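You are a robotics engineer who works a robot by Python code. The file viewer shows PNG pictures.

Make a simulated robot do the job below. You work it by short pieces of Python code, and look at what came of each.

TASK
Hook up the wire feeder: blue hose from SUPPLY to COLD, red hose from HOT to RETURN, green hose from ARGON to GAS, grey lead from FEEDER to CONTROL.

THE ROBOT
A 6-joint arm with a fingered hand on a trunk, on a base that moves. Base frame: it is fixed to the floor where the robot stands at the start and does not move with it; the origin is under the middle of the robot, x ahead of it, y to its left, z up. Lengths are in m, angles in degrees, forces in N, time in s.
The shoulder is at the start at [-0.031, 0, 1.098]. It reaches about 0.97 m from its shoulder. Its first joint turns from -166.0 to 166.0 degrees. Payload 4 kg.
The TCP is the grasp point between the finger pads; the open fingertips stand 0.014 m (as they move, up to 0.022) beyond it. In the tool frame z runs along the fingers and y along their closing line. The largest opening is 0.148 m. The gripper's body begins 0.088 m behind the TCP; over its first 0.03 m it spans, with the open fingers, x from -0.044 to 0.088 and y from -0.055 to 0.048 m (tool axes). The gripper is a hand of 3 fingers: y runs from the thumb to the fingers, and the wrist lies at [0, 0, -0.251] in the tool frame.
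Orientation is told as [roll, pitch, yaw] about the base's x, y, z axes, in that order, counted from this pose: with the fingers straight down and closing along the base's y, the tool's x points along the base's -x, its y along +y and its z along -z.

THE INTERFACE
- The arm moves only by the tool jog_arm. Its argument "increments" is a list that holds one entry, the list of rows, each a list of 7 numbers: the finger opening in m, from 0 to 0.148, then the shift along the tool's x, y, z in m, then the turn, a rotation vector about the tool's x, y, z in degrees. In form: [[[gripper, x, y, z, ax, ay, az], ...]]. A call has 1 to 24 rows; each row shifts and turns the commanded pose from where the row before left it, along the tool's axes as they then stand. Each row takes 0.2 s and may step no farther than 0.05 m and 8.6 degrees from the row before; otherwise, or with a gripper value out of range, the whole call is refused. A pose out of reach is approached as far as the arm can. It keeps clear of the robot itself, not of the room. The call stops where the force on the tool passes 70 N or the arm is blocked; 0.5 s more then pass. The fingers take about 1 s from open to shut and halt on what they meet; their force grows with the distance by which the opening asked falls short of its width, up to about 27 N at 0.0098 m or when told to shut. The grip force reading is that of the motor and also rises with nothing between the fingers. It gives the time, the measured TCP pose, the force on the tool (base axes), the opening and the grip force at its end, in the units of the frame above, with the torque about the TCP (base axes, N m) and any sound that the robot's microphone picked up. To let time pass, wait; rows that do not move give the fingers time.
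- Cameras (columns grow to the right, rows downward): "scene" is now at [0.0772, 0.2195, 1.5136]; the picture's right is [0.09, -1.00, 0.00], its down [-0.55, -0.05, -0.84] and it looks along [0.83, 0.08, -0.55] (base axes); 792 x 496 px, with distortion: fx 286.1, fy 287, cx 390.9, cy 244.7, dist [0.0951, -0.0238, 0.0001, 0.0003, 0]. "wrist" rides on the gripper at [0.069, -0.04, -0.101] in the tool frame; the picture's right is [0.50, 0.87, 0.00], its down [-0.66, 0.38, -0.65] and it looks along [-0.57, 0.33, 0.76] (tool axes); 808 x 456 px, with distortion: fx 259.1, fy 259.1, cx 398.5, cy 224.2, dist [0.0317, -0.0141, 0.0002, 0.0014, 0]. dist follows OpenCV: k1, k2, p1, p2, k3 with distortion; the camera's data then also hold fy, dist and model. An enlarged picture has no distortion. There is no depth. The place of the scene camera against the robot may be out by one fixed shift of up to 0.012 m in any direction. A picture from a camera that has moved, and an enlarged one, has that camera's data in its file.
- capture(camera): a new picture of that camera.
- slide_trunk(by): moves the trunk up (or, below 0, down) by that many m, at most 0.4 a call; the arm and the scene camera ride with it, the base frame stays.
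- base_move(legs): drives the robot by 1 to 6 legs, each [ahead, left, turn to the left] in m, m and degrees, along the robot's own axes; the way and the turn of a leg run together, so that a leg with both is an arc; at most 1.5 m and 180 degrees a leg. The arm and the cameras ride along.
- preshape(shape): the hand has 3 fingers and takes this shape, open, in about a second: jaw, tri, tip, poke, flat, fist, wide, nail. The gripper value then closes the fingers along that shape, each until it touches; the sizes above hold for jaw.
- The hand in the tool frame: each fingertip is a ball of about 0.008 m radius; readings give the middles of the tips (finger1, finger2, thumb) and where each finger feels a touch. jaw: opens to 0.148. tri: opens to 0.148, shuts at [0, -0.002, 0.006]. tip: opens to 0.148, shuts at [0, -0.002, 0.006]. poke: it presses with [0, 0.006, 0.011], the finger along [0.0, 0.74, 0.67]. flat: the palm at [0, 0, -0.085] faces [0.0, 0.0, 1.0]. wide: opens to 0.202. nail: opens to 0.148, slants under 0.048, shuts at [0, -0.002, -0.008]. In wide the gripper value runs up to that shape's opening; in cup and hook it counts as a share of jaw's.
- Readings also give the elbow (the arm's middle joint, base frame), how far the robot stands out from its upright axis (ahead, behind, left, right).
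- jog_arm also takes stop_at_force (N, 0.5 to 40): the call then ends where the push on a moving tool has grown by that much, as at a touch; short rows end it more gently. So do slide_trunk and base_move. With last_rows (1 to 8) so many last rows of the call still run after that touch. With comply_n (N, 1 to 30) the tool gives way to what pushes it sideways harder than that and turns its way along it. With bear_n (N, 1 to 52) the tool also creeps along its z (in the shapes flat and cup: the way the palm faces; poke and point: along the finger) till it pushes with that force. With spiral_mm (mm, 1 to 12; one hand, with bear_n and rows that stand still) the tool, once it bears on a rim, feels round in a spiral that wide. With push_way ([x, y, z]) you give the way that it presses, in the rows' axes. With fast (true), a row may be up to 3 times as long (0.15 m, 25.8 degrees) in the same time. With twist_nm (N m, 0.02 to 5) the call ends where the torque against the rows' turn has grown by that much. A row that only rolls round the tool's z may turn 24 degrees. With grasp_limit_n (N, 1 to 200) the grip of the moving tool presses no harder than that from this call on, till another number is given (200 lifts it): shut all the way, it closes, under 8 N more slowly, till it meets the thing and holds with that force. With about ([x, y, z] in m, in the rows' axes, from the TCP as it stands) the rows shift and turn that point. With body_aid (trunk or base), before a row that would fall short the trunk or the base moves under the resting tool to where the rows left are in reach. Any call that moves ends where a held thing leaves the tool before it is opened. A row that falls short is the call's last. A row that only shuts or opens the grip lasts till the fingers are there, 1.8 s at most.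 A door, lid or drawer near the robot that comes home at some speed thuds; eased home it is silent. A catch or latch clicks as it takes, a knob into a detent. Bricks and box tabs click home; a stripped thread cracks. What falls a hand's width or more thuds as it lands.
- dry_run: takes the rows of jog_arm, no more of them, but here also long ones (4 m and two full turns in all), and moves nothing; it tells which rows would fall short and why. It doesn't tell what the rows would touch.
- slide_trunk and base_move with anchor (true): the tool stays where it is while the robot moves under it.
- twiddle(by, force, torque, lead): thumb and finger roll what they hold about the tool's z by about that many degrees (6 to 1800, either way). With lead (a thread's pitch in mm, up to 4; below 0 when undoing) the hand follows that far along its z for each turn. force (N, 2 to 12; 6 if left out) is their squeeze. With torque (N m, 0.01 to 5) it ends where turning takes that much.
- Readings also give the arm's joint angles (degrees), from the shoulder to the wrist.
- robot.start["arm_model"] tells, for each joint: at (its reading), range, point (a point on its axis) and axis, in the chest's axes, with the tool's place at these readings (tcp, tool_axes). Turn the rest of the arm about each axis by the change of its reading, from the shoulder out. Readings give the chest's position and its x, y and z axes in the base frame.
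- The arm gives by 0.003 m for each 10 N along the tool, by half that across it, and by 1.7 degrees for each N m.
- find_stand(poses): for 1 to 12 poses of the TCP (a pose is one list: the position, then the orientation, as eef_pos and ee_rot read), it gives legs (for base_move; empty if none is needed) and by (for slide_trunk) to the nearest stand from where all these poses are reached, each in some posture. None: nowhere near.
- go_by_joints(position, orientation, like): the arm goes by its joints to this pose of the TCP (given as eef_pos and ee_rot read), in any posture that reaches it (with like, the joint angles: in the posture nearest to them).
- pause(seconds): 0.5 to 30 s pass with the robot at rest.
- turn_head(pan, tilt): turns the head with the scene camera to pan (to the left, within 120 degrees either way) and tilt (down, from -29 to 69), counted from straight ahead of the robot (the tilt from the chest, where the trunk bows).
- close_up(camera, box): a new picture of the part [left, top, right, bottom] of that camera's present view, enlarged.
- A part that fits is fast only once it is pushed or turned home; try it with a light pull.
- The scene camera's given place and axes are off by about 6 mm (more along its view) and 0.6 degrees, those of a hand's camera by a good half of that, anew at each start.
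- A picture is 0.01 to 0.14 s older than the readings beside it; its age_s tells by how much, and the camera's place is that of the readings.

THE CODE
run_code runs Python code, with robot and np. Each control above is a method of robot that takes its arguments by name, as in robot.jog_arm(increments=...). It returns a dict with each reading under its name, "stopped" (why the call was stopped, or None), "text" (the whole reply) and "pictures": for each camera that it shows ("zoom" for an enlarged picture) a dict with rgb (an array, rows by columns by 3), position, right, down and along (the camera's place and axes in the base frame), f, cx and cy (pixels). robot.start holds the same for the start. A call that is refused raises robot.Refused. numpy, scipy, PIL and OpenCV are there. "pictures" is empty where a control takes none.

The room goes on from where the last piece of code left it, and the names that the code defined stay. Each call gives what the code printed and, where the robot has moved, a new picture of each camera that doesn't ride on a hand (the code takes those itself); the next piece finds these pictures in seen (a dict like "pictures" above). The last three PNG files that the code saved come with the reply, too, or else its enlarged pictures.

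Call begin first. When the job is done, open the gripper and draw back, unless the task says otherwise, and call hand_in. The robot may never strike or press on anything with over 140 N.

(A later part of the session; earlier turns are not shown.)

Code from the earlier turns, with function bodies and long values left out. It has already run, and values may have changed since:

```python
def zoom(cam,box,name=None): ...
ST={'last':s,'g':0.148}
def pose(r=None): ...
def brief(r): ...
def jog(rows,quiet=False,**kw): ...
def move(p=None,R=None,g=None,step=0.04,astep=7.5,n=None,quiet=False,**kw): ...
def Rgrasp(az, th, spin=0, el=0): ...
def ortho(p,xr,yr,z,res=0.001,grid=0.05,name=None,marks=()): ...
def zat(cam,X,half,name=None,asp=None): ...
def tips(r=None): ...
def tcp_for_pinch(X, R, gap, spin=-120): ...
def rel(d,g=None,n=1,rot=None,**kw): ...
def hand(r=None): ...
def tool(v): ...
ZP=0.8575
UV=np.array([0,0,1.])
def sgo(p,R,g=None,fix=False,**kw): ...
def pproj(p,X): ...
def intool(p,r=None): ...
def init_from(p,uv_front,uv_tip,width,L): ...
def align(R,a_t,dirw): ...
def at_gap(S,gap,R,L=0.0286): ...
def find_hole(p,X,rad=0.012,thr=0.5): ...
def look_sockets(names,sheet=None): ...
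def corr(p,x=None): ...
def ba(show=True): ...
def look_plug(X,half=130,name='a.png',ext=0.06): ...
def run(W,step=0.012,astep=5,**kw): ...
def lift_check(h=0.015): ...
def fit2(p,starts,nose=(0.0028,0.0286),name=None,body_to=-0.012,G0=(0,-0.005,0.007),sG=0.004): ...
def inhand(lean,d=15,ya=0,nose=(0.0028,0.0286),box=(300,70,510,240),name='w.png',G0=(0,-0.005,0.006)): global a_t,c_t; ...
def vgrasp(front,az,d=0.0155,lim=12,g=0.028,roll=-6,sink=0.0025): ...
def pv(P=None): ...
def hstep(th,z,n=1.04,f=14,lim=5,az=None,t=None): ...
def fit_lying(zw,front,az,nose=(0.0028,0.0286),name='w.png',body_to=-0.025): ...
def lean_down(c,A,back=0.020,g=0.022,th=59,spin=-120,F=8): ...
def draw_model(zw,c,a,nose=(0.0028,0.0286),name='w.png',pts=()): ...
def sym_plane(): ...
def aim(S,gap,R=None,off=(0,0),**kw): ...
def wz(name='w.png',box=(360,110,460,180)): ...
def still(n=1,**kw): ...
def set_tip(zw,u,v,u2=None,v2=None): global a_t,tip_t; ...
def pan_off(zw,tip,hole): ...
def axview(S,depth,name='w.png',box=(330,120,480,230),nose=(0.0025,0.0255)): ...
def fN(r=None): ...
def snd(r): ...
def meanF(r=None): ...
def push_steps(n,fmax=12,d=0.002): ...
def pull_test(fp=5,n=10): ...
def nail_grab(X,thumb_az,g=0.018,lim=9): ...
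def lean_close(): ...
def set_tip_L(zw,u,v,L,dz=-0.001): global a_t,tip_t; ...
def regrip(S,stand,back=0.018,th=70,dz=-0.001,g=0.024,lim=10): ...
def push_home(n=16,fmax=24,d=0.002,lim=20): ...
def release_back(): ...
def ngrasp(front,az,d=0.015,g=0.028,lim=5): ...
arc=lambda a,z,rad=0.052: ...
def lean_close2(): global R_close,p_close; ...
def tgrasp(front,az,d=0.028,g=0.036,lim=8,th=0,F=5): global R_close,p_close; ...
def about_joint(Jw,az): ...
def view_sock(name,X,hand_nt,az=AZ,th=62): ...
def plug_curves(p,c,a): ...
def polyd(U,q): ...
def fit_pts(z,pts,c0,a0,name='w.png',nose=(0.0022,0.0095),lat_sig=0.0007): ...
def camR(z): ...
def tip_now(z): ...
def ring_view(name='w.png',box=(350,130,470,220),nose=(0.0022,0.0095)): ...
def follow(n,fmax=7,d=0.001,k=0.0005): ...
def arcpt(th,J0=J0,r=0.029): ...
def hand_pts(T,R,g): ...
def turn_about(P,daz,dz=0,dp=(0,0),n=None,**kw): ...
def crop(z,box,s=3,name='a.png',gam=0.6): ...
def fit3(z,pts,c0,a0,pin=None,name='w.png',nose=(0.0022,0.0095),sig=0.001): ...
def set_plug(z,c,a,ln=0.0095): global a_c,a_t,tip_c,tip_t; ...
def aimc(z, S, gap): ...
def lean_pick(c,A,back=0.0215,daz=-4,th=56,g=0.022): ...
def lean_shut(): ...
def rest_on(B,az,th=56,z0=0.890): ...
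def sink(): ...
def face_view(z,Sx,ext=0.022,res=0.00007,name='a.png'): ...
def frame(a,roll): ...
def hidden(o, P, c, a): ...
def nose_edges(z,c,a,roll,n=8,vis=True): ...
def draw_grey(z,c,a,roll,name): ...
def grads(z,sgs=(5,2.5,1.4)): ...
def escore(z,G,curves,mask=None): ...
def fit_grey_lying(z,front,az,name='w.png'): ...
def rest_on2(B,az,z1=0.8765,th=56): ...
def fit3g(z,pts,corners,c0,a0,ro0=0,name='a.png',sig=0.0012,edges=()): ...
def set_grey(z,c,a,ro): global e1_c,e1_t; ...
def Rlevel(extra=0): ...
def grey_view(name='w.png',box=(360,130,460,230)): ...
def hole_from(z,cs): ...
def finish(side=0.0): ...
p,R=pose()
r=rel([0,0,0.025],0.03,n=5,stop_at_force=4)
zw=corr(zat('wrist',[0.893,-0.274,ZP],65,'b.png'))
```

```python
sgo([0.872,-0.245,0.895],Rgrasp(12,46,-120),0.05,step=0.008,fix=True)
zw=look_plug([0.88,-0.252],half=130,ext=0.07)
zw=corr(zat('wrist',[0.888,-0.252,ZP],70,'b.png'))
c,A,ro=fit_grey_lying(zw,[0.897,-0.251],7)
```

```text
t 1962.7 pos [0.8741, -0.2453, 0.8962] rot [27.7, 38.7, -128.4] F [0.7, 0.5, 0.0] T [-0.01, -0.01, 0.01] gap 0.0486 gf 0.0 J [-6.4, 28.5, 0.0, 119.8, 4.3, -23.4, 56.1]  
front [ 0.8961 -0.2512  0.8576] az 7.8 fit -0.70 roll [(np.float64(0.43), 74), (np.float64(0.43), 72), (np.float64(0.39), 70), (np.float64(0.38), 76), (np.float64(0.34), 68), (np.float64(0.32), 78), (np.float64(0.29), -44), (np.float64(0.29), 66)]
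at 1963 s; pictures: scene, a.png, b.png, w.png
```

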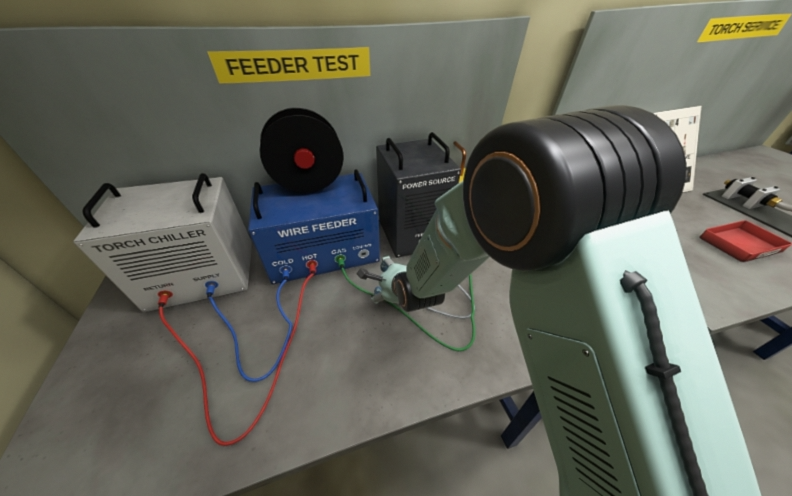

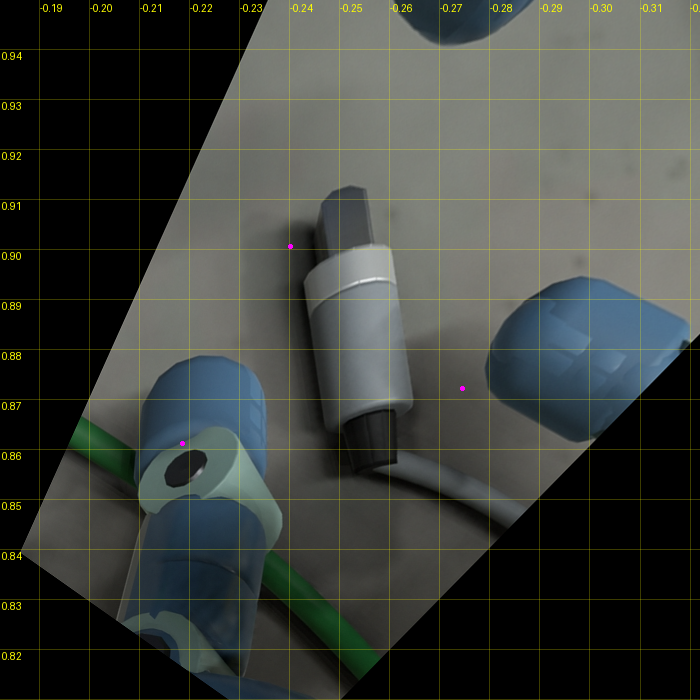

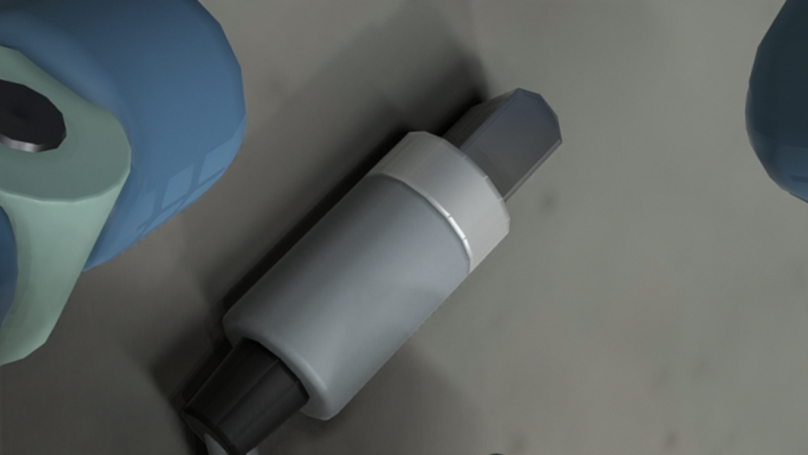

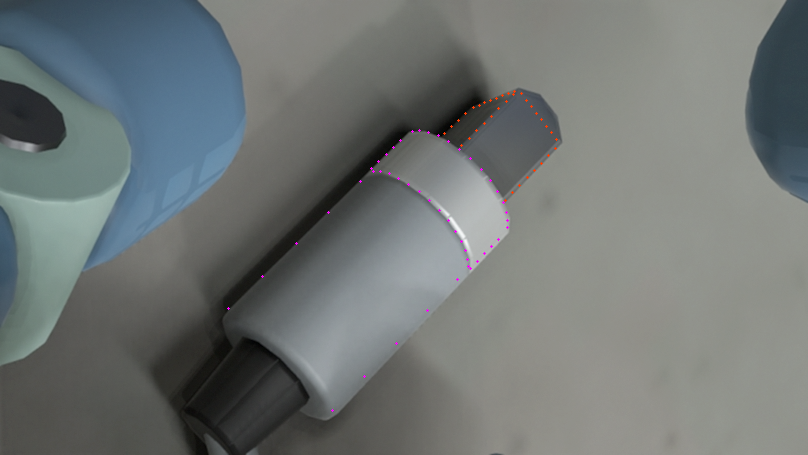

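```python
lean_pick(c,A,back=0.018,daz=2,th=45,g=0.024)
zw=corr(zoom('wrist',(300,70,510,240),'a.png'))
if max(tips()[1:,2])<0.8606:
    lean_shut();zw=corr(zoom('wrist',(300,70,510,240),'w.png'))
```

```text
t 1964.0 pos [0.881, -0.2531, 0.8875] rot [26.5, 37.6, -130.9] F [-0.3, -0.5, 0.2] T [0.0, -0.02, 0.03] gap 0.0231 gf 0.1 J [-5.9, 29.9, 0.0, 117.5, 7.0, -21.1, 54.6]  
t 1966.0 pos [0.8822, -0.2531, 0.8717] rot [26.4, 37.7, -130.9] F [0.1, -0.2, 1.8] T [0.03, 0.0, 0.01] gap 0.024 gf 0.0 J [-5.8, 32.2, 0.0, 117.2, 6.1, -23.2, 55.5] STOP: stopped in row 8: the force on the tool changed by as much as was asked; the commanded pose now lies on the row's line, as far along as the tool got
tips [[0.0168, 0.0095, 0.0064], [-0.0167, 0.01, 0.0053], [0.0003, -0.0186, 0.0065]] touch ['touch: [-, -, [-0.0041, -0.0206, 0.015]]']
[[ 0.8997 -0.2495  0.8806]
 [ 0.882  -0.27    0.8609]
 [ 0.8774 -0.237   0.8605]]
at 1969 s; pictures: scene, a.png
```

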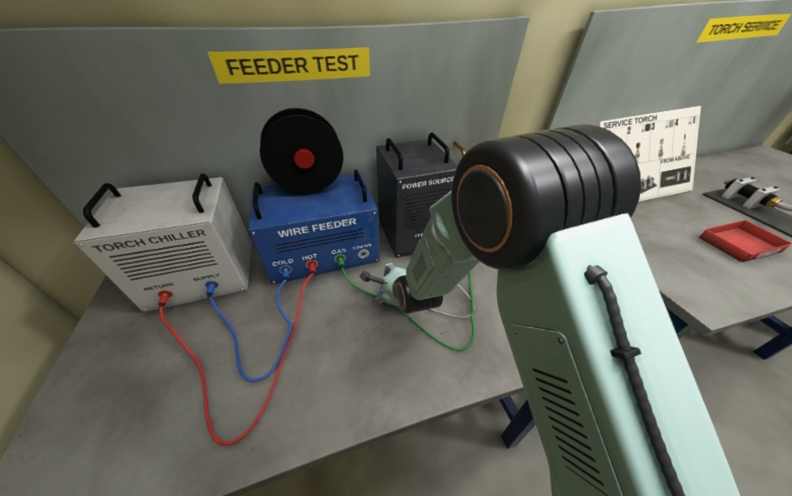

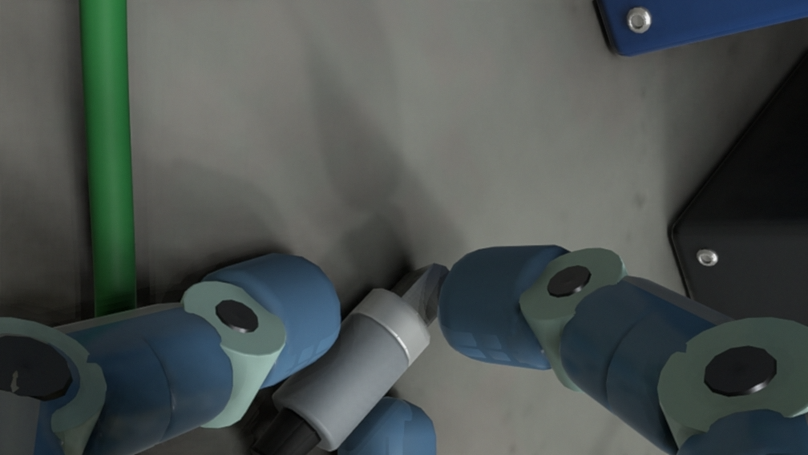

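```python
lean_shut();zw=corr(zoom('wrist',(300,70,510,260),'w.png'))
```

```text
[[ 0.8901 -0.2496  0.8728]
 [ 0.8823 -0.2651  0.8595]
 [ 0.8773 -0.2387  0.8593]]
t 1973.3 pos [0.8819, -0.2535, 0.8773] rot [26.5, 37.8, -130.9] F [0.2, 1.1, 0.3] T [-0.03, 0.03, -0.01] gap 0.0172 gf 3.2 J [-5.7, 31.2, 0.0, 117.4, 5.9, -22.5, 55.7]  
tips [[0.0097, 0.0067, 0.0037], [-0.0143, 0.0083, 0.0059], [0.0003, -0.0158, 0.006]] touch ['touch: [-, [-0.0112, 0.0023, 0.0061], [-0.0041, -0.0105, 0.006]]']
[[ 0.8928 -0.2526  0.883 ]
 [ 0.8827 -0.2679  0.8673]
 [ 0.8784 -0.2401  0.8677]]
at 1973 s; pictures: scene, w.png
```

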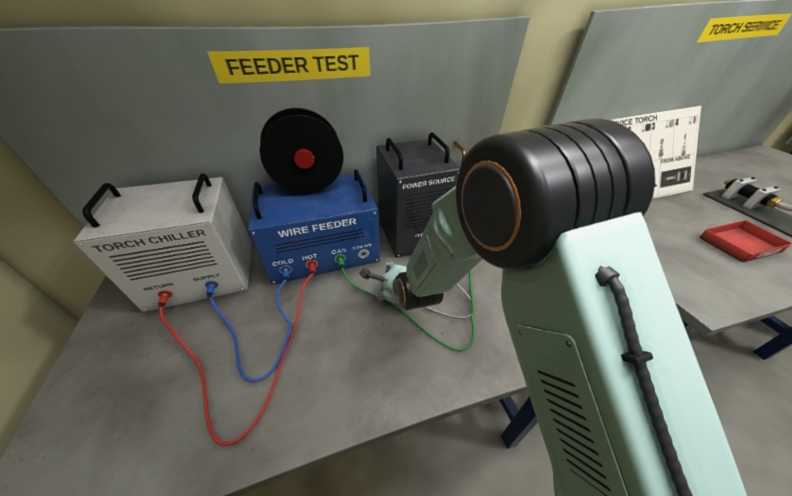

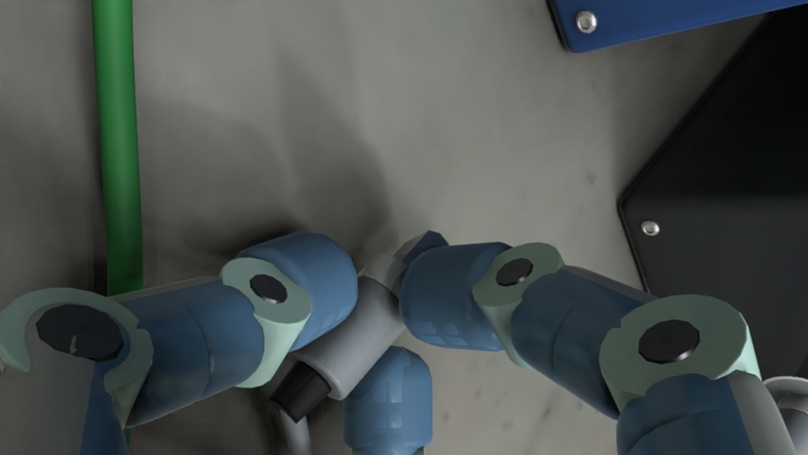

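```python
sgo([0.855,-0.245,0.887],Rgrasp(35,45,-120),step=0.006,astep=3)
sgo([0.815,-0.205,0.887],Rgrasp(65,45,-120),step=0.006,astep=3);hand()
sgo([0.795,-0.15,0.880],Rgrasp(92,46,-120),step=0.006,astep=3);hand()
p,R=pose()
r=move([p[0],p[1],0.866],R,step=0.002,stop_at_force=2.5);print(tips())
r=jog([[0.020,0,0,0,0,0,0]]*2+[[0.026,0,0,0,0,0,0]]*3,quiet=True);snd(r);print(tips())
r=still(4,quiet=True)
zw=corr(zoom('wrist',(300,100,500,280),'w.png'))
ortho(zw,(0.74,0.85),(-0.21,-0.09),ZP,0.0002,0.01,'b.png',marks=tips())
```

```text
t 1975.6 pos [0.8547, -0.2452, 0.89] rot [26.5, 37.9, -106.0] F [0.0, -0.6, -0.9] T [-0.01, 0.0, -0.05] gap 0.0171 gf 2.6 J [2.4, 29.2, 0.0, 119.2, -51.4, -27.7, 85.8]  
t 1978.0 pos [0.8162, -0.2034, 0.8858] rot [26.3, 37.4, -75.8] F [-0.1, 0.0, 0.4] T [0.01, 0.03, 0.0] gap 0.0171 gf 3.2 J [4.8, 32.0, 0.0, 112.8, -92.3, -39.6, 99.0]  
tips [[0.0097, 0.0067, 0.0037], [-0.0143, 0.0083, 0.0059], [0.0003, -0.0158, 0.006]] touch ['touch: [-, [-0.0118, 0.0012, 0.0064], [-0.0034, -0.0111, 0.0063]]']
t 1980.3 pos [0.7934, -0.1505, 0.8794] rot [27.8, 38.5, -48.0] F [-0.9, 0.4, -0.3] T [0.01, 0.02, -0.02] gap 0.0173 gf 2.8 J [1.6, 38.7, 0.0, 99.5, -115.0, -53.0, 102.4]  
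tips [[0.0097, 0.0067, 0.0037], [-0.015, 0.0089, 0.0056], [0.0003, -0.0158, 0.006]] touch ['touch: [-, [-0.0119, 0.0014, 0.0061], [-0.0039, -0.0111, 0.0066]]']
t 1982.3 pos [0.7945, -0.1502, 0.8706] rot [27.8, 38.5, -48.2] F [-0.1, 0.3, 1.6] T [-0.01, 0.02, 0.0] gap 0.0171 gf 2.4 J [1.6, 39.9, 0.0, 99.4, -114.2, -52.6, 101.3] STOP: stopped in row 7: the force on the tool changed by as much as was asked; the commanded pose now lies on the row's line, as far along as the tool got
[[ 0.7951 -0.1394  0.8765]
 [ 0.8097 -0.1512  0.8609]
 [ 0.7798 -0.1521  0.8611]]
  >> ['mean force: [0.15, 0.24, 1.81]']
[[ 0.7947 -0.1367  0.8798]
 [ 0.8143 -0.1523  0.859 ]
 [ 0.7773 -0.1549  0.8601]]
at 1985 s; pictures: scene, w.png, b.png
```

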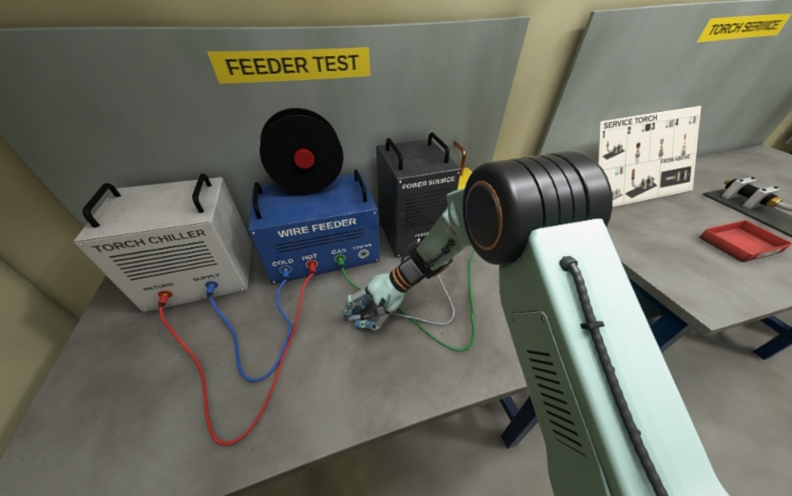

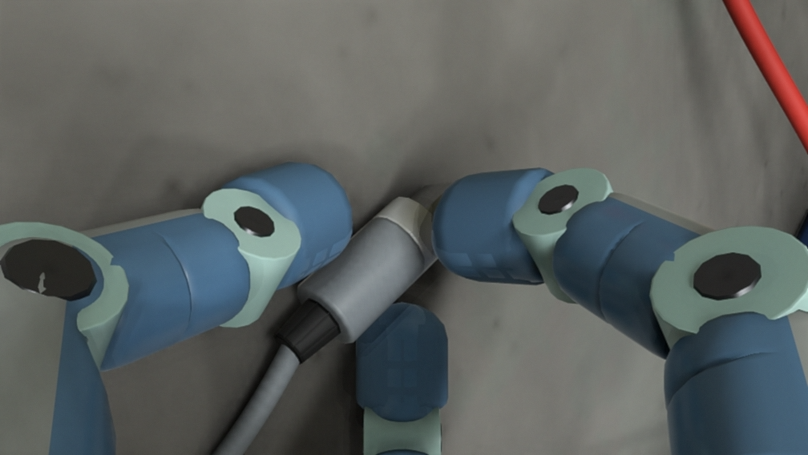

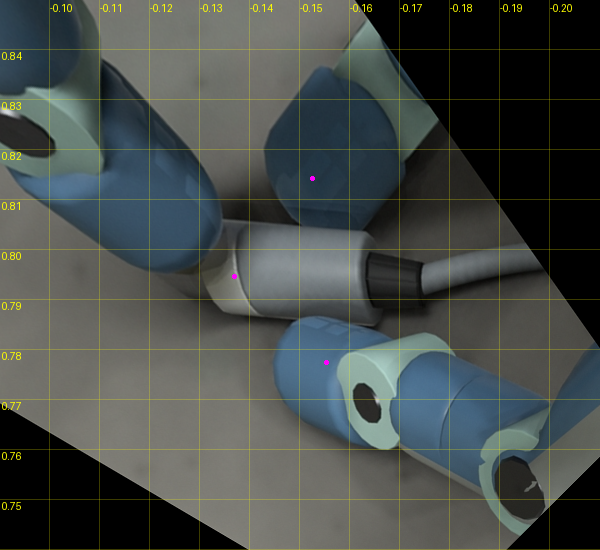

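```python
c=np.array([0.797,-0.134,ZP]);A=86;a=np.array([np.cos(np.radians(A)),np.sin(np.radians(A)),0]);l=np.array([-a[1],a[0],0])
g=0.032;R=Rgrasp(A-5,50,-120)
r=rel([0,0,0.003],g,n=2,quiet=True)
T=tcp_for_pinch(np.array([c[0],c[1],0.8605])-0.019*a,R,g)
sgo(T,R,g,step=0.003,astep=2,fix=True);hand();print(tips())
zw=corr(zoom('wrist',(330,130,470,250),'a.png'))
c,A,ro=fit_grey_lying(zw,c,A)
```

```text
t 1988.1 pos [0.7955, -0.1502, 0.8736] rot [31.2, 41.7, -56.4] F [1.5, 0.2, 0.3] T [-0.02, 0.02, -0.01] gap 0.0316 gf 0.1 J [2.0, 38.0, 0.0, 106.7, -99.2, -49.6, 94.6]  
tips [[0.0197, 0.012, 0.0059], [-0.0216, 0.0127, 0.0055], [0.0002, -0.0249, 0.0061]] touch ['touch: [-, -, [-0.0053, -0.0263, 0.0149]]']
[[ 0.7989 -0.1312  0.8876]
 [ 0.8165 -0.1571  0.8606]
 [ 0.7736 -0.1501  0.8602]]
front [ 0.7958 -0.1332  0.8577] az 86.5 fit -0.73 roll [(np.float64(0.34), 88), (np.float64(0.34), -24), (np.float64(0.33), -26), (np.float64(0.33), 80), (np.float64(0.32), 22), (np.float64(0.32), -22), (np.float64(0.32), -28), (np.float64(0.32), -90)]
at 1988 s; pictures: scene, a.png, w.png
```

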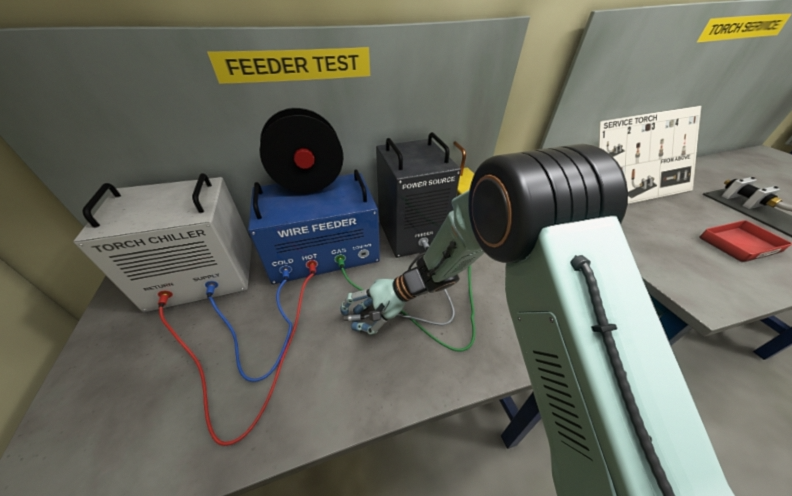

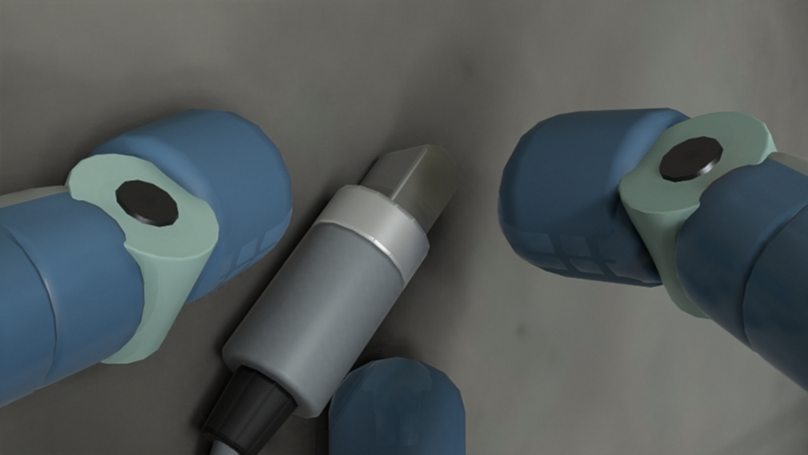

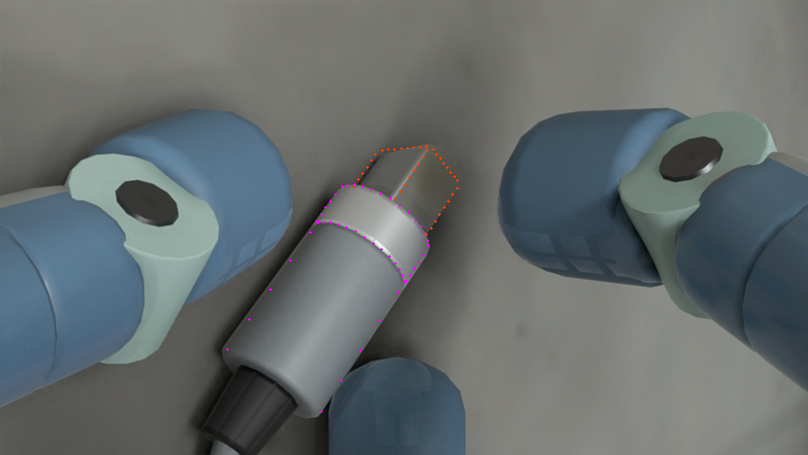

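```python
r=rel([0,0,0.001],n=1,quiet=True)
r=rel(l*0.014,n=10,stop_at_force=3);hand();print(tips())
zw=corr(zoom('wrist',(330,130,470,250),'a.png'))
c2,A2,ro2=fit_grey_lying(zw,c+l*0.008,A)
```

```text
t 1991.1 pos [0.7804, -0.1459, 0.8735] rot [31.3, 41.6, -56.6] F [0.0, -0.5, -0.4] T [0.04, 0.02, 0.01] gap 0.0314 gf 0.1 J [1.7, 36.9, 0.0, 109.6, -97.3, -49.1, 92.2]  
tips [[0.0197, 0.012, 0.0059], [-0.0216, 0.0127, 0.0055], [0.0001, -0.0243, 0.0053]] touch []
[[ 0.7838 -0.1269  0.8875]
 [ 0.8014 -0.1529  0.8606]
 [ 0.7591 -0.1462  0.8607]]
front [ 0.7905 -0.1339  0.8577] az 77.2 fit -0.70 roll [(np.float64(0.4), -20), (np.float64(0.39), -18), (np.float64(0.39), -16), (np.float64(0.37), -22), (np.float64(0.36), -14), (np.float64(0.33), -24), (np.float64(0.33), -12), (np.float64(0.28), 48)]
at 1991 s; pictures: scene, a.png, w.png
```

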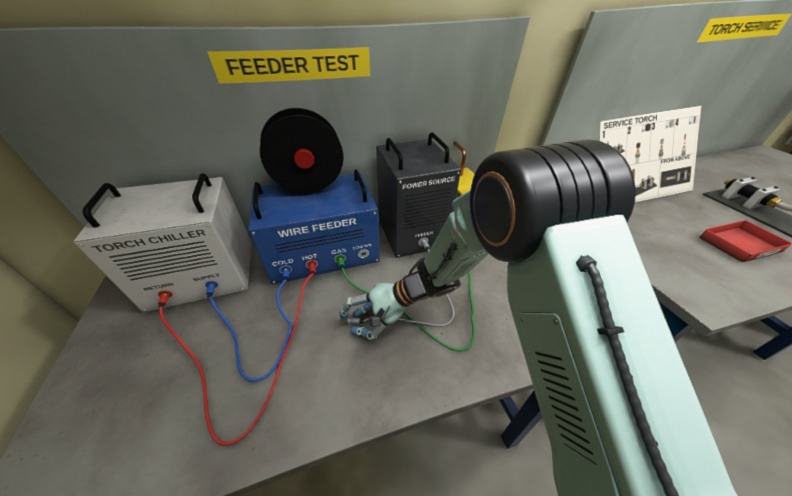

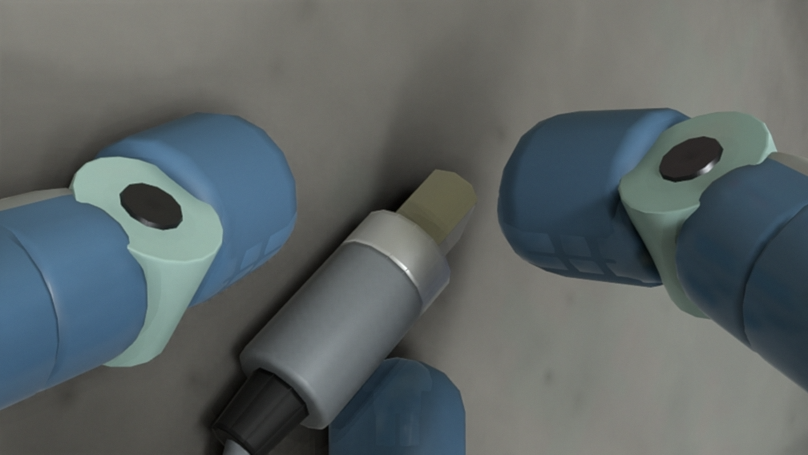

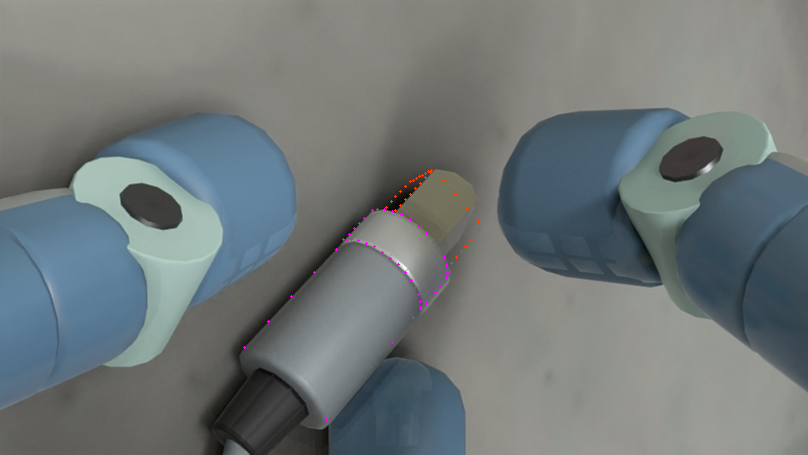

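```python
r=rel(a*0.004-l*0.0008,n=3,quiet=True)
r=rel(l*0.004,n=5,stop_at_force=3);hand();print(tips())
zw=corr(zoom('wrist',(330,130,470,250),'a.png'))
c2,A2,ro2=fit_grey_lying(zw,c2+l*0.004,A2+2)
```

```text
t 1993.4 pos [0.7805, -0.1421, 0.8733] rot [31.2, 41.7, -56.6] F [0.8, 0.0, 0.0] T [0.02, 0.01, -0.03] gap 0.0314 gf 0.0 J [1.2, 36.7, 0.0, 109.9, -96.8, -48.8, 92.0]  
tips [[0.0197, 0.012, 0.0059], [-0.0216, 0.0127, 0.0055], [0.0001, -0.0243, 0.0053]] touch []
[[ 0.784  -0.1231  0.8873]
 [ 0.8015 -0.1491  0.8603]
 [ 0.7591 -0.1425  0.8606]]
front [ 0.7864 -0.1322  0.8578] az 79.4 fit -0.72 roll [(np.float64(0.43), -20), (np.float64(0.43), -22), (np.float64(0.41), -24), (np.float64(0.41), -18), (np.float64(0.41), 46), (np.float64(0.4), 44), (np.float64(0.38), -26), (np.float64(0.37), 48)]
at 1993 s; pictures: scene, a.png, w.png
```

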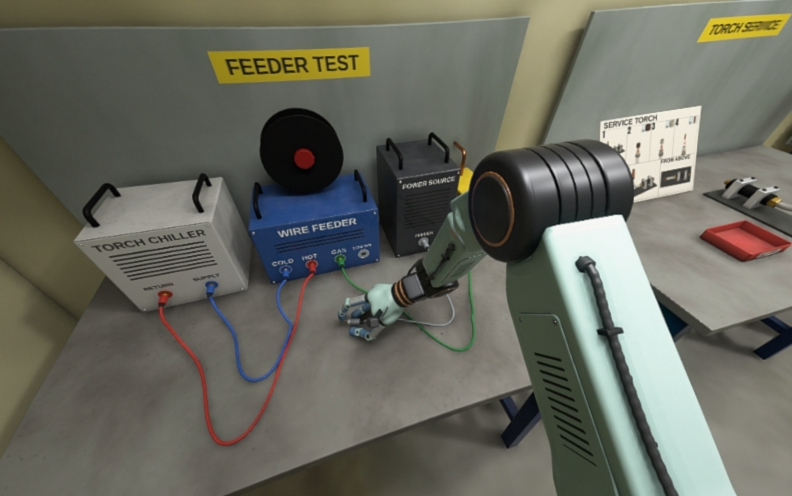

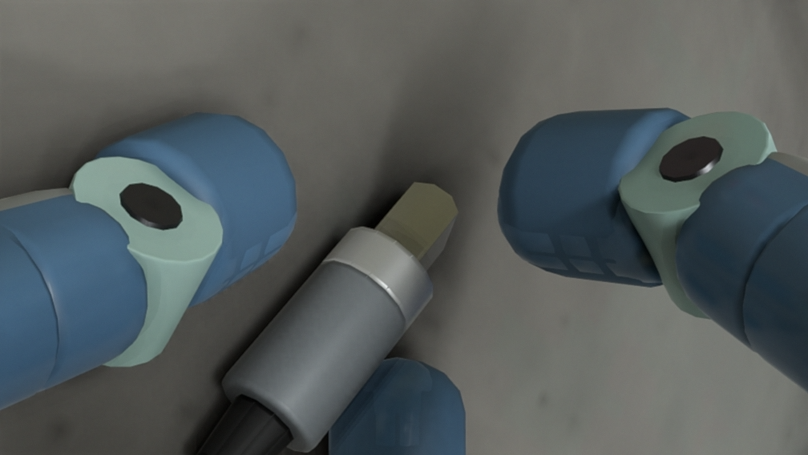

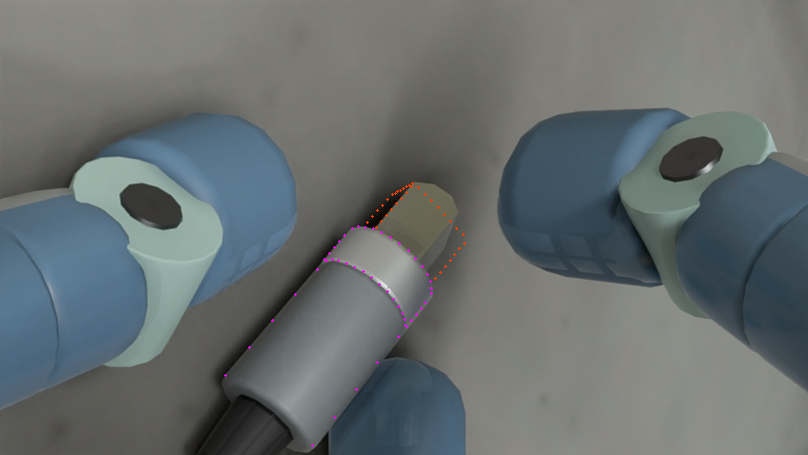

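```python
r=rel(-l*0.002,n=2,quiet=True)
r=rel([0,0,-0.0022],n=2,stop_at_force=2.5,quiet=True);print(tips())
r=rel(l*0.002,n=2,quiet=True)
r=jog([[ST['g']]+tool(l*0.0007+UV*0.0006)+[0,0,0]]*8+[[ST['g'],0,0,0,0,0,0]]*2);hand();print(tips())
zw=corr(zoom('wrist',(330,130,470,250),'a.png'))
c2,A2,ro2=fit_grey_lying(zw,c2+l*0.004,A2)
```

```text
[[ 0.7846 -0.1241  0.8865]
 [ 0.8021 -0.1501  0.8595]
 [ 0.7597 -0.1435  0.8598]]
t 1997.5 pos [0.7769, -0.1431, 0.8768] rot [31.2, 41.7, -56.6] F [1.2, 0.2, 0.2] T [-0.04, -0.03, -0.02] gap 0.0328 gf 0.1 J [1.2, 36.1, 0.0, 110.8, -96.6, -48.8, 91.6]  
tips [[0.0197, 0.012, 0.0059], [-0.0216, 0.0127, 0.0055], [-0.0005, -0.0243, 0.006]] touch []
[[ 0.7804 -0.1241  0.8908]
 [ 0.7979 -0.1501  0.8638]
 [ 0.7559 -0.1433  0.8632]]
front [ 0.7834 -0.1305  0.8576] az 83.1 fit -0.73 roll [(np.float64(0.4), -16), (np.float64(0.39), -14), (np.float64(0.38), -18), (np.float64(0.36), -12), (np.float64(0.35), 52), (np.float64(0.35), -20), (np.float64(0.34), 54), (np.float64(0.33), 58)]
at 1998 s; pictures: scene, a.png, w.png
```

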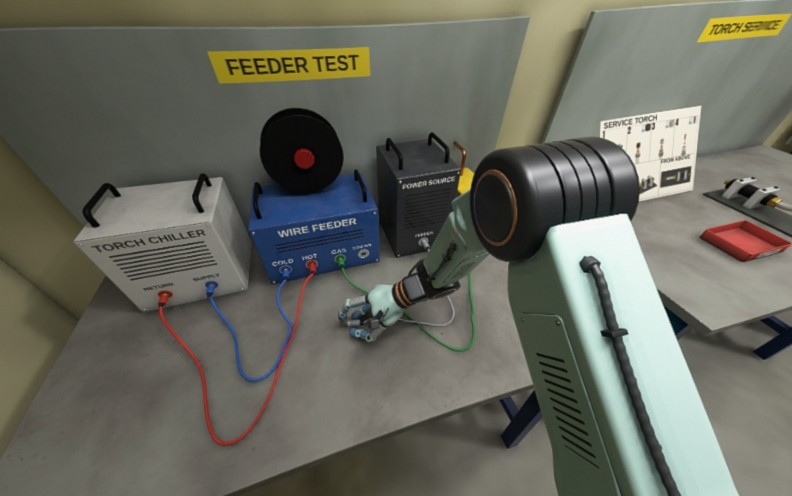

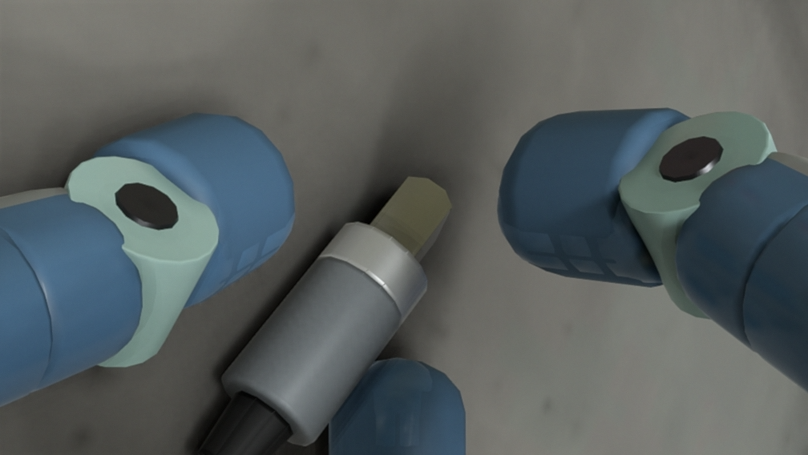

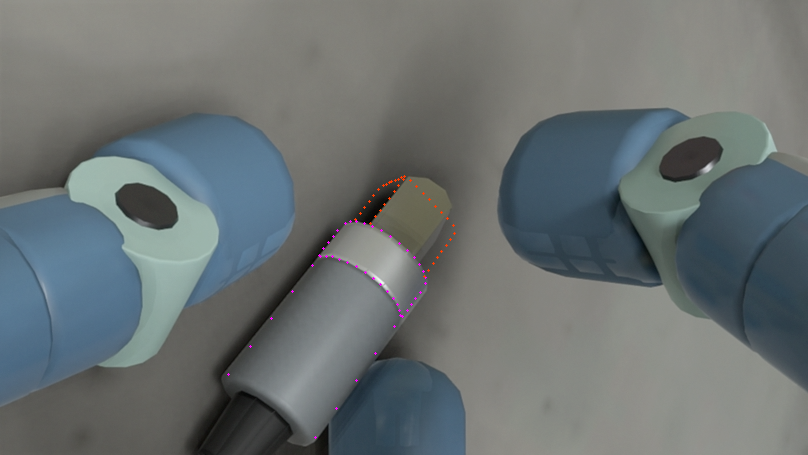

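```python
A=83;a=np.array([np.cos(np.radians(A)),np.sin(np.radians(A)),0]);l=np.array([-a[1],a[0],0])
r=rel(-l*0.006+[0,0,-0.002]-a*0.002,n=4,stop_at_force=3,quiet=True);print(tips())
r=rel(-l*0.016,n=12,stop_at_force=3);hand();print(tips())
zw=corr(zoom('wrist',(320,120,470,250),'a.png'))
c3,A3,ro3=fit_grey_lying(zw,c2-l*0.012,A2)
```

```text
[[ 0.7823 -0.1255  0.8891]
 [ 0.7999 -0.1513  0.8621]
 [ 0.7579 -0.1446  0.8615]]
t 2001.2 pos [0.7956, -0.1466, 0.8752] rot [31.3, 41.8, -56.4] F [-0.2, -0.1, -0.1] T [0.02, -0.01, 0.02] gap 0.0328 gf 0.2 J [1.9, 37.7, 0.0, 106.7, -99.1, -49.5, 94.8]  
tips [[0.0197, 0.012, 0.0059], [-0.0216, 0.0127, 0.0055], [-0.0005, -0.0243, 0.006]] touch []
[[ 0.799  -0.1277  0.8892]
 [ 0.8166 -0.1535  0.8622]
 [ 0.7746 -0.1468  0.8616]]
front [ 0.7941 -0.1341  0.8577] az 73.7 fit -0.74 roll [(np.float64(0.51), 66), (np.float64(0.49), 64), (np.float64(0.47), 68), (np.float64(0.46), 62), (np.float64(0.43), 60), (np.float64(0.41), 70), (np.float64(0.37), 58), (np.float64(0.35), -48)]
at 2001 s; pictures: scene, a.png, w.png
```

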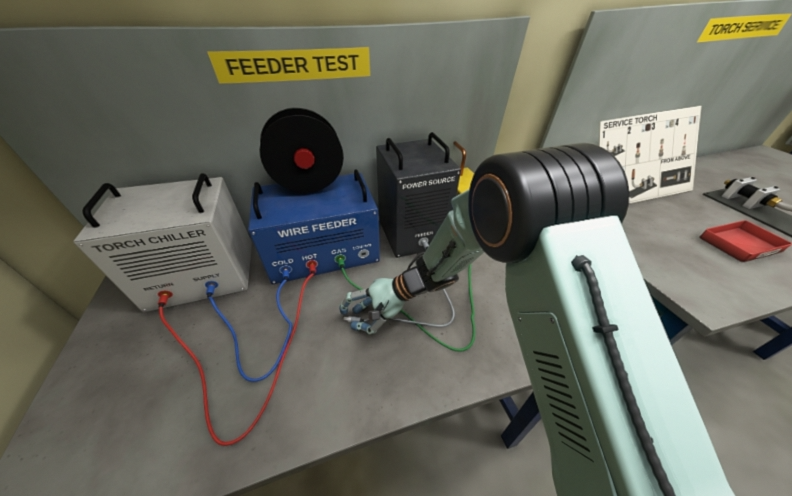

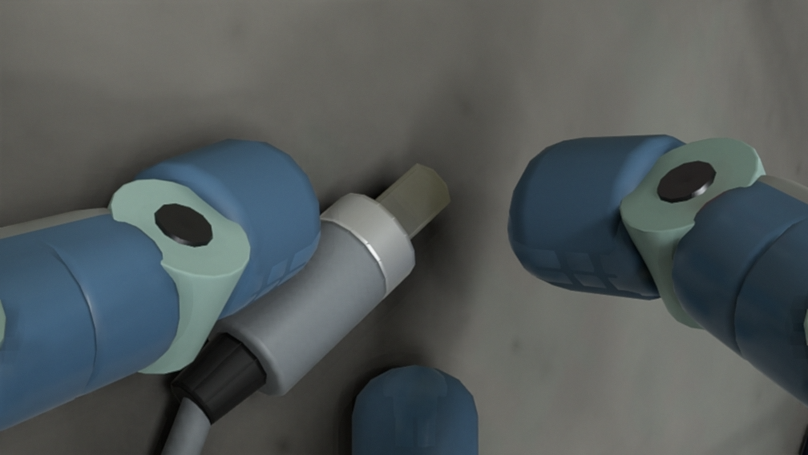

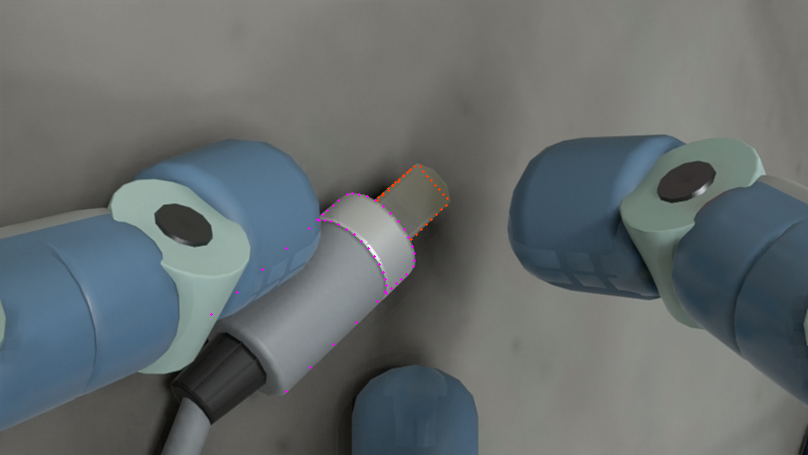

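```python
c,A=c3,A3;a=np.array([np.cos(np.radians(A)),np.sin(np.radians(A)),0]);l=np.array([-a[1],a[0],0])
g=0.030;R=Rgrasp(A-3,54,-120)
T=tcp_for_pinch(np.array([c[0],c[1],0.8600])-0.016*a,R,g)
sgo(T,R,g,step=0.003,astep=2,fix=True);hand();print(tips())
r=rel(l*0.012,n=10,stop_at_force=3);hand();print(tips())
zw=corr(zoom('wrist',(330,130,470,250),'a.png'))
c2,A2,ro2=fit_grey_lying(zw,c+l*0.007,A+3)
```

```text
t 2002.8 pos [0.7898, -0.1485, 0.8732] rot [34.4, 44.4, -65.1] F [-0.4, -0.1, -0.6] T [0.04, 0.0, 0.0] gap 0.0295 gf 0.0 J [1.6, 36.6, 0.0, 115.1, -80.7, -48.3, 84.1]  
tips [[0.0197, 0.011, 0.006], [-0.0196, 0.0117, 0.0061], [0.0006, -0.023, 0.0058]] touch []
[[ 0.7956 -0.1313  0.8879]
 [ 0.808  -0.1567  0.8606]
 [ 0.7701 -0.1434  0.8609]]
t 2005.3 pos [0.7779, -0.1454, 0.8722] rot [34.4, 44.4, -65.1] F [-0.3, 1.1, -0.4] T [-0.02, -0.02, -0.02] gap 0.0295 gf 0.1 J [1.1, 35.5, 0.0, 117.5, -78.9, -48.3, 82.2]  
tips [[0.0197, 0.011, 0.006], [-0.0196, 0.0117, 0.0061], [0.0006, -0.023, 0.0058]] touch []
[[ 0.7837 -0.1282  0.8869]
 [ 0.7961 -0.1536  0.8596]
 [ 0.7582 -0.1403  0.8599]]
front [ 0.7855 -0.1316  0.8576] az 78.2 fit -0.74 roll [(np.float64(0.41), -20), (np.float64(0.41), -18), (np.float64(0.39), -22), (np.float64(0.37), -16), (np.float64(0.35), -24), (np.float64(0.34), -14), (np.float64(0.31), -26), (np.float64(0.3), -12)]
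at 2005 s; pictures: scene, a.png, w.png
```

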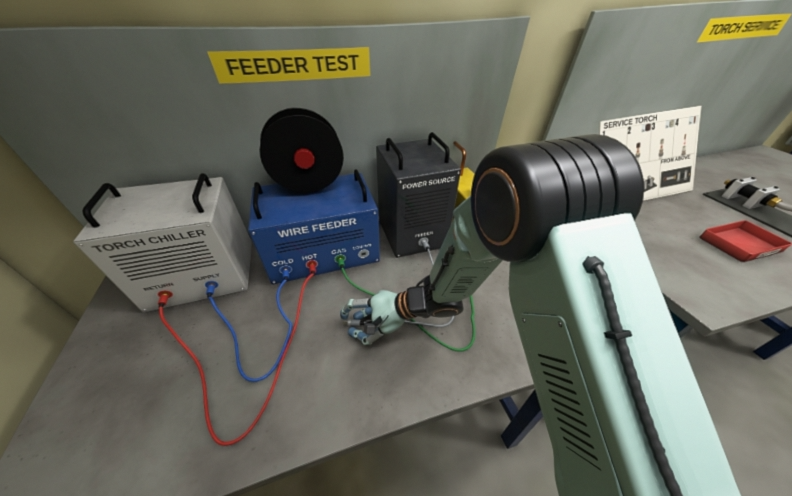

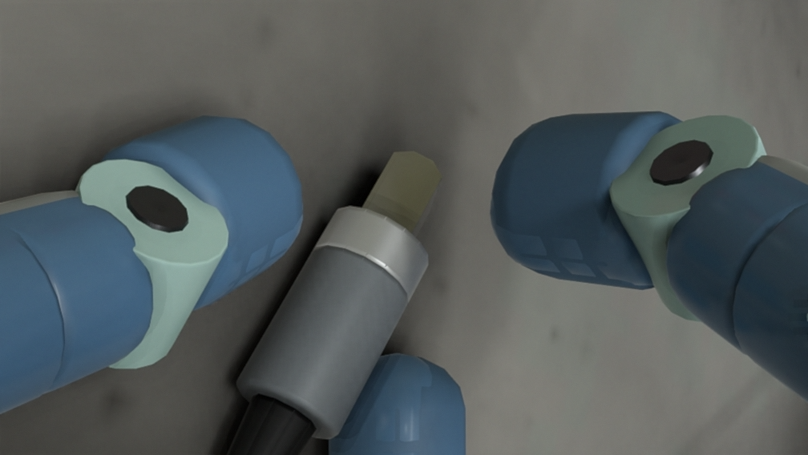

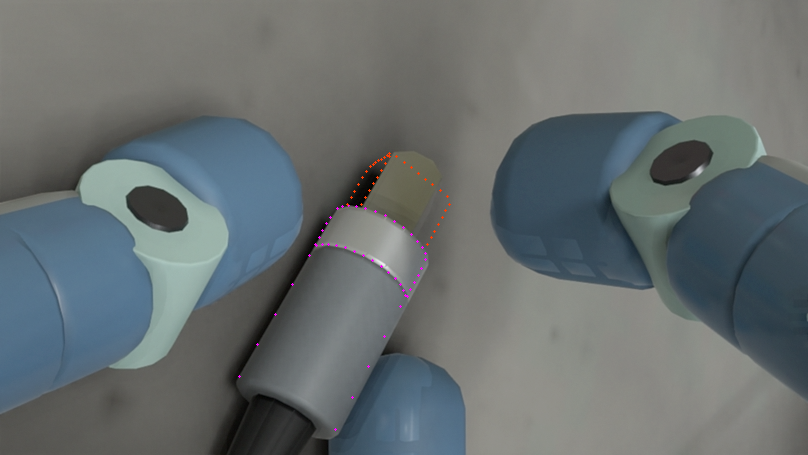

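```python
c,A=c2,A2;a=np.array([np.cos(np.radians(A)),np.sin(np.radians(A)),0]);l=np.array([-a[1],a[0],0])
g=0.024;R=Rgrasp(A-4,56,-120)
T=tcp_for_pinch(np.array([c[0],c[1],0.8585])-0.0185*a+l*0.003,R,g)
sgo(T+[0,0,0.003],R,0.027,step=0.003,astep=2,fix=True);hand()
g=0.022;T=tcp_for_pinch(np.array([c[0],c[1],0.8585])-0.0185*a+l*0.003,R,g)
r=move(T+[0,0,-0.006],R,g,step=0.003,stop_at_force=4,quiet=True);brief(r)
for k in range(6):
    r=jog([[g]+tool([0,0,-0.001])+[0,0,0]]+[[g,0,0,0,0,0,0]]*2,quiet=True)
    if r['ft_force'][2]>8: break
hand();print(tips())
zw=corr(zoom('wrist',(330,130,470,250),'a.png'))
lean_shut();zw=corr(zoom('wrist',(330,130,470,250),'w.png'))
```

```text
t 2006.7 pos [0.7791, -0.1483, 0.8724] rot [36.8, 45.8, -59.4] F [-0.7, 0.3, -0.1] T [0.03, 0.01, 0.01] gap 0.0269 gf 0.1 J [2.8, 37.6, 0.0, 115.0, -83.5, -52.3, 82.2]  
tips [[0.0186, 0.0106, 0.0064], [-0.0177, 0.0113, 0.0058], [-0.0002, -0.0216, 0.006]] touch []
t 2008.0 pos [0.7796, -0.1473, 0.8687] rot [36.2, 46.3, -60.1] F [-0.7, -0.5, 0.5] T [-0.05, 0.01, 0.0] gap 0.0223 gf 4.6 J [2.8, 38.3, 0.0, 114.6, -83.6, -52.4, 82.6] STOP: stopped in row 3: the force on the tool changed by as much as was asked; the commanded pose now lies on the row's line, as far along as the tool got
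tips [[0.0154, 0.0083, 0.0047], [-0.0147, 0.0094, 0.0055], [-0.0006, -0.0147, 0.0041]] touch ['touch: [-, [-0.0162, 0.0068, 0.0083], [-0.0039, -0.0154, 0.012]]']
[[ 0.7818 -0.1339  0.8788]
 [ 0.7935 -0.1513  0.8571]
 [ 0.7663 -0.1448  0.8582]]
[[ 0.7803 -0.1421  0.8734]
 [ 0.7934 -0.1506  0.8593]
 [ 0.7674 -0.1441  0.8587]]
t 2015.5 pos [0.7792, -0.1474, 0.8779] rot [36.0, 45.7, -60.2] F [0.2, -0.3, -0.1] T [0.0, -0.02, -0.03] gap 0.0186 gf 3.3 J [2.5, 36.8, 0.0, 115.0, -84.3, -51.7, 83.8]  
tips [[0.0108, 0.0057, 0.004], [-0.0141, 0.0073, 0.0051], [-0.0001, -0.0168, 0.0065]] touch ['touch: [-, [-0.0115, 0.0025, 0.0059], [-0.0033, -0.0122, 0.0055]]']
[[ 0.7815 -0.1375  0.8857]
 [ 0.7919 -0.1516  0.8679]
 [ 0.7654 -0.1429  0.8673]]
at 2016 s; pictures: scene, a.png, w.png
```

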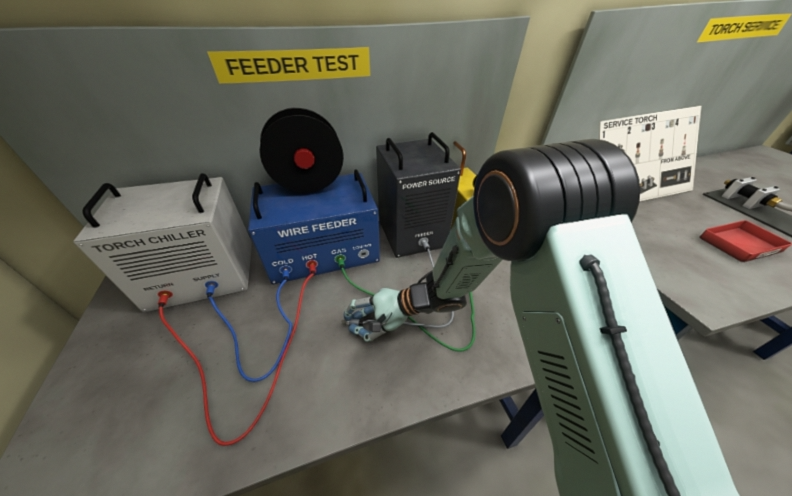

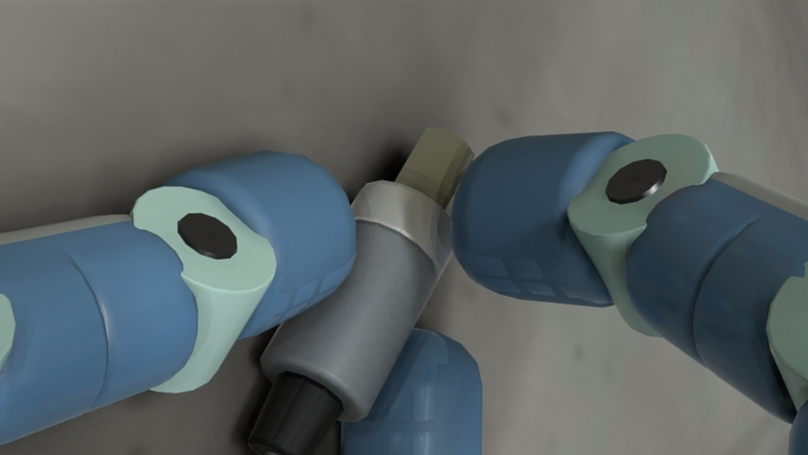

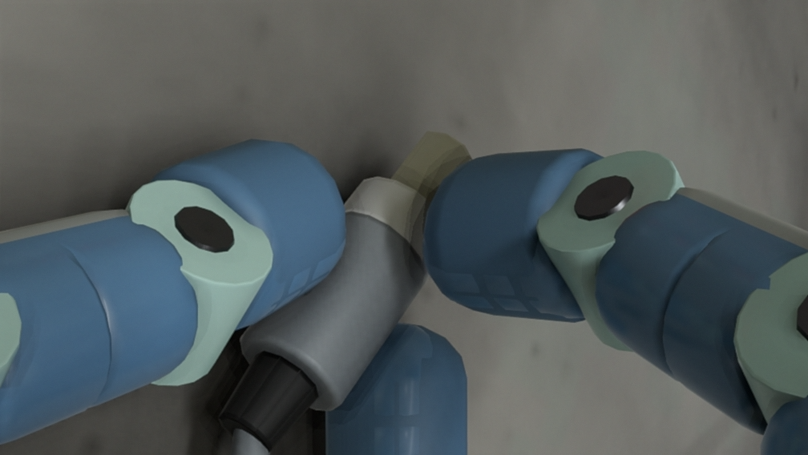

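```python
sgo([0.785,-0.19,0.884],Rgrasp(62,56,-120),step=0.006,astep=3)
sgo([0.79,-0.262,0.884],Rgrasp(41,56,-120),step=0.006,astep=3)
sgo([0.79,-0.268,0.879],Rgrasp(39,56,-120),step=0.004,astep=3,fix=True);hand();print(tips())
z=corr(zoom('wrist',(250,80,510,310),'w.png'));ortho(z,(0.73,0.86),(-0.32,-0.20),0.8525,0.0002,0.01,'a.png',marks=tips())
```

```text
t 2017.6 pos [0.7851, -0.1887, 0.8843] rot [36.7, 46.2, -71.9] F [0.1, 0.0, 0.3] T [0.02, -0.03, 0.02] gap 0.0185 gf 3.1 J [6.0, 33.9, 0.0, 122.4, -71.6, -51.1, 77.6]  
t 2020.6 pos [0.7889, -0.2646, 0.8813] rot [36.4, 45.4, -93.4] F [0.2, 0.3, 0.8] T [0.02, 0.0, 0.01] gap 0.0179 gf 2.6 J [9.9, 31.1, 0.0, 132.4, -48.6, -51.4, 68.0]  
t 2021.9 pos [0.7893, -0.2672, 0.8791] rot [36.5, 45.8, -95.4] F [0.1, -0.2, -0.5] T [-0.02, 0.03, 0.01] gap 0.0175 gf 3.4 J [9.6, 31.6, 0.0, 133.0, -45.5, -52.2, 66.9]  
tips [[0.0108, 0.0057, 0.004], [-0.0138, 0.0074, 0.0054], [-0.0002, -0.0164, 0.0058]] touch ['touch: [-, [-0.0113, 0.0022, 0.0064], [-0.0029, -0.0104, 0.0057]]']
[[ 0.7969 -0.2605  0.887 ]
 [ 0.7975 -0.2777  0.8692]
 [ 0.7806 -0.2561  0.8689]]
at 2022 s; pictures: scene, w.png, a.png
```

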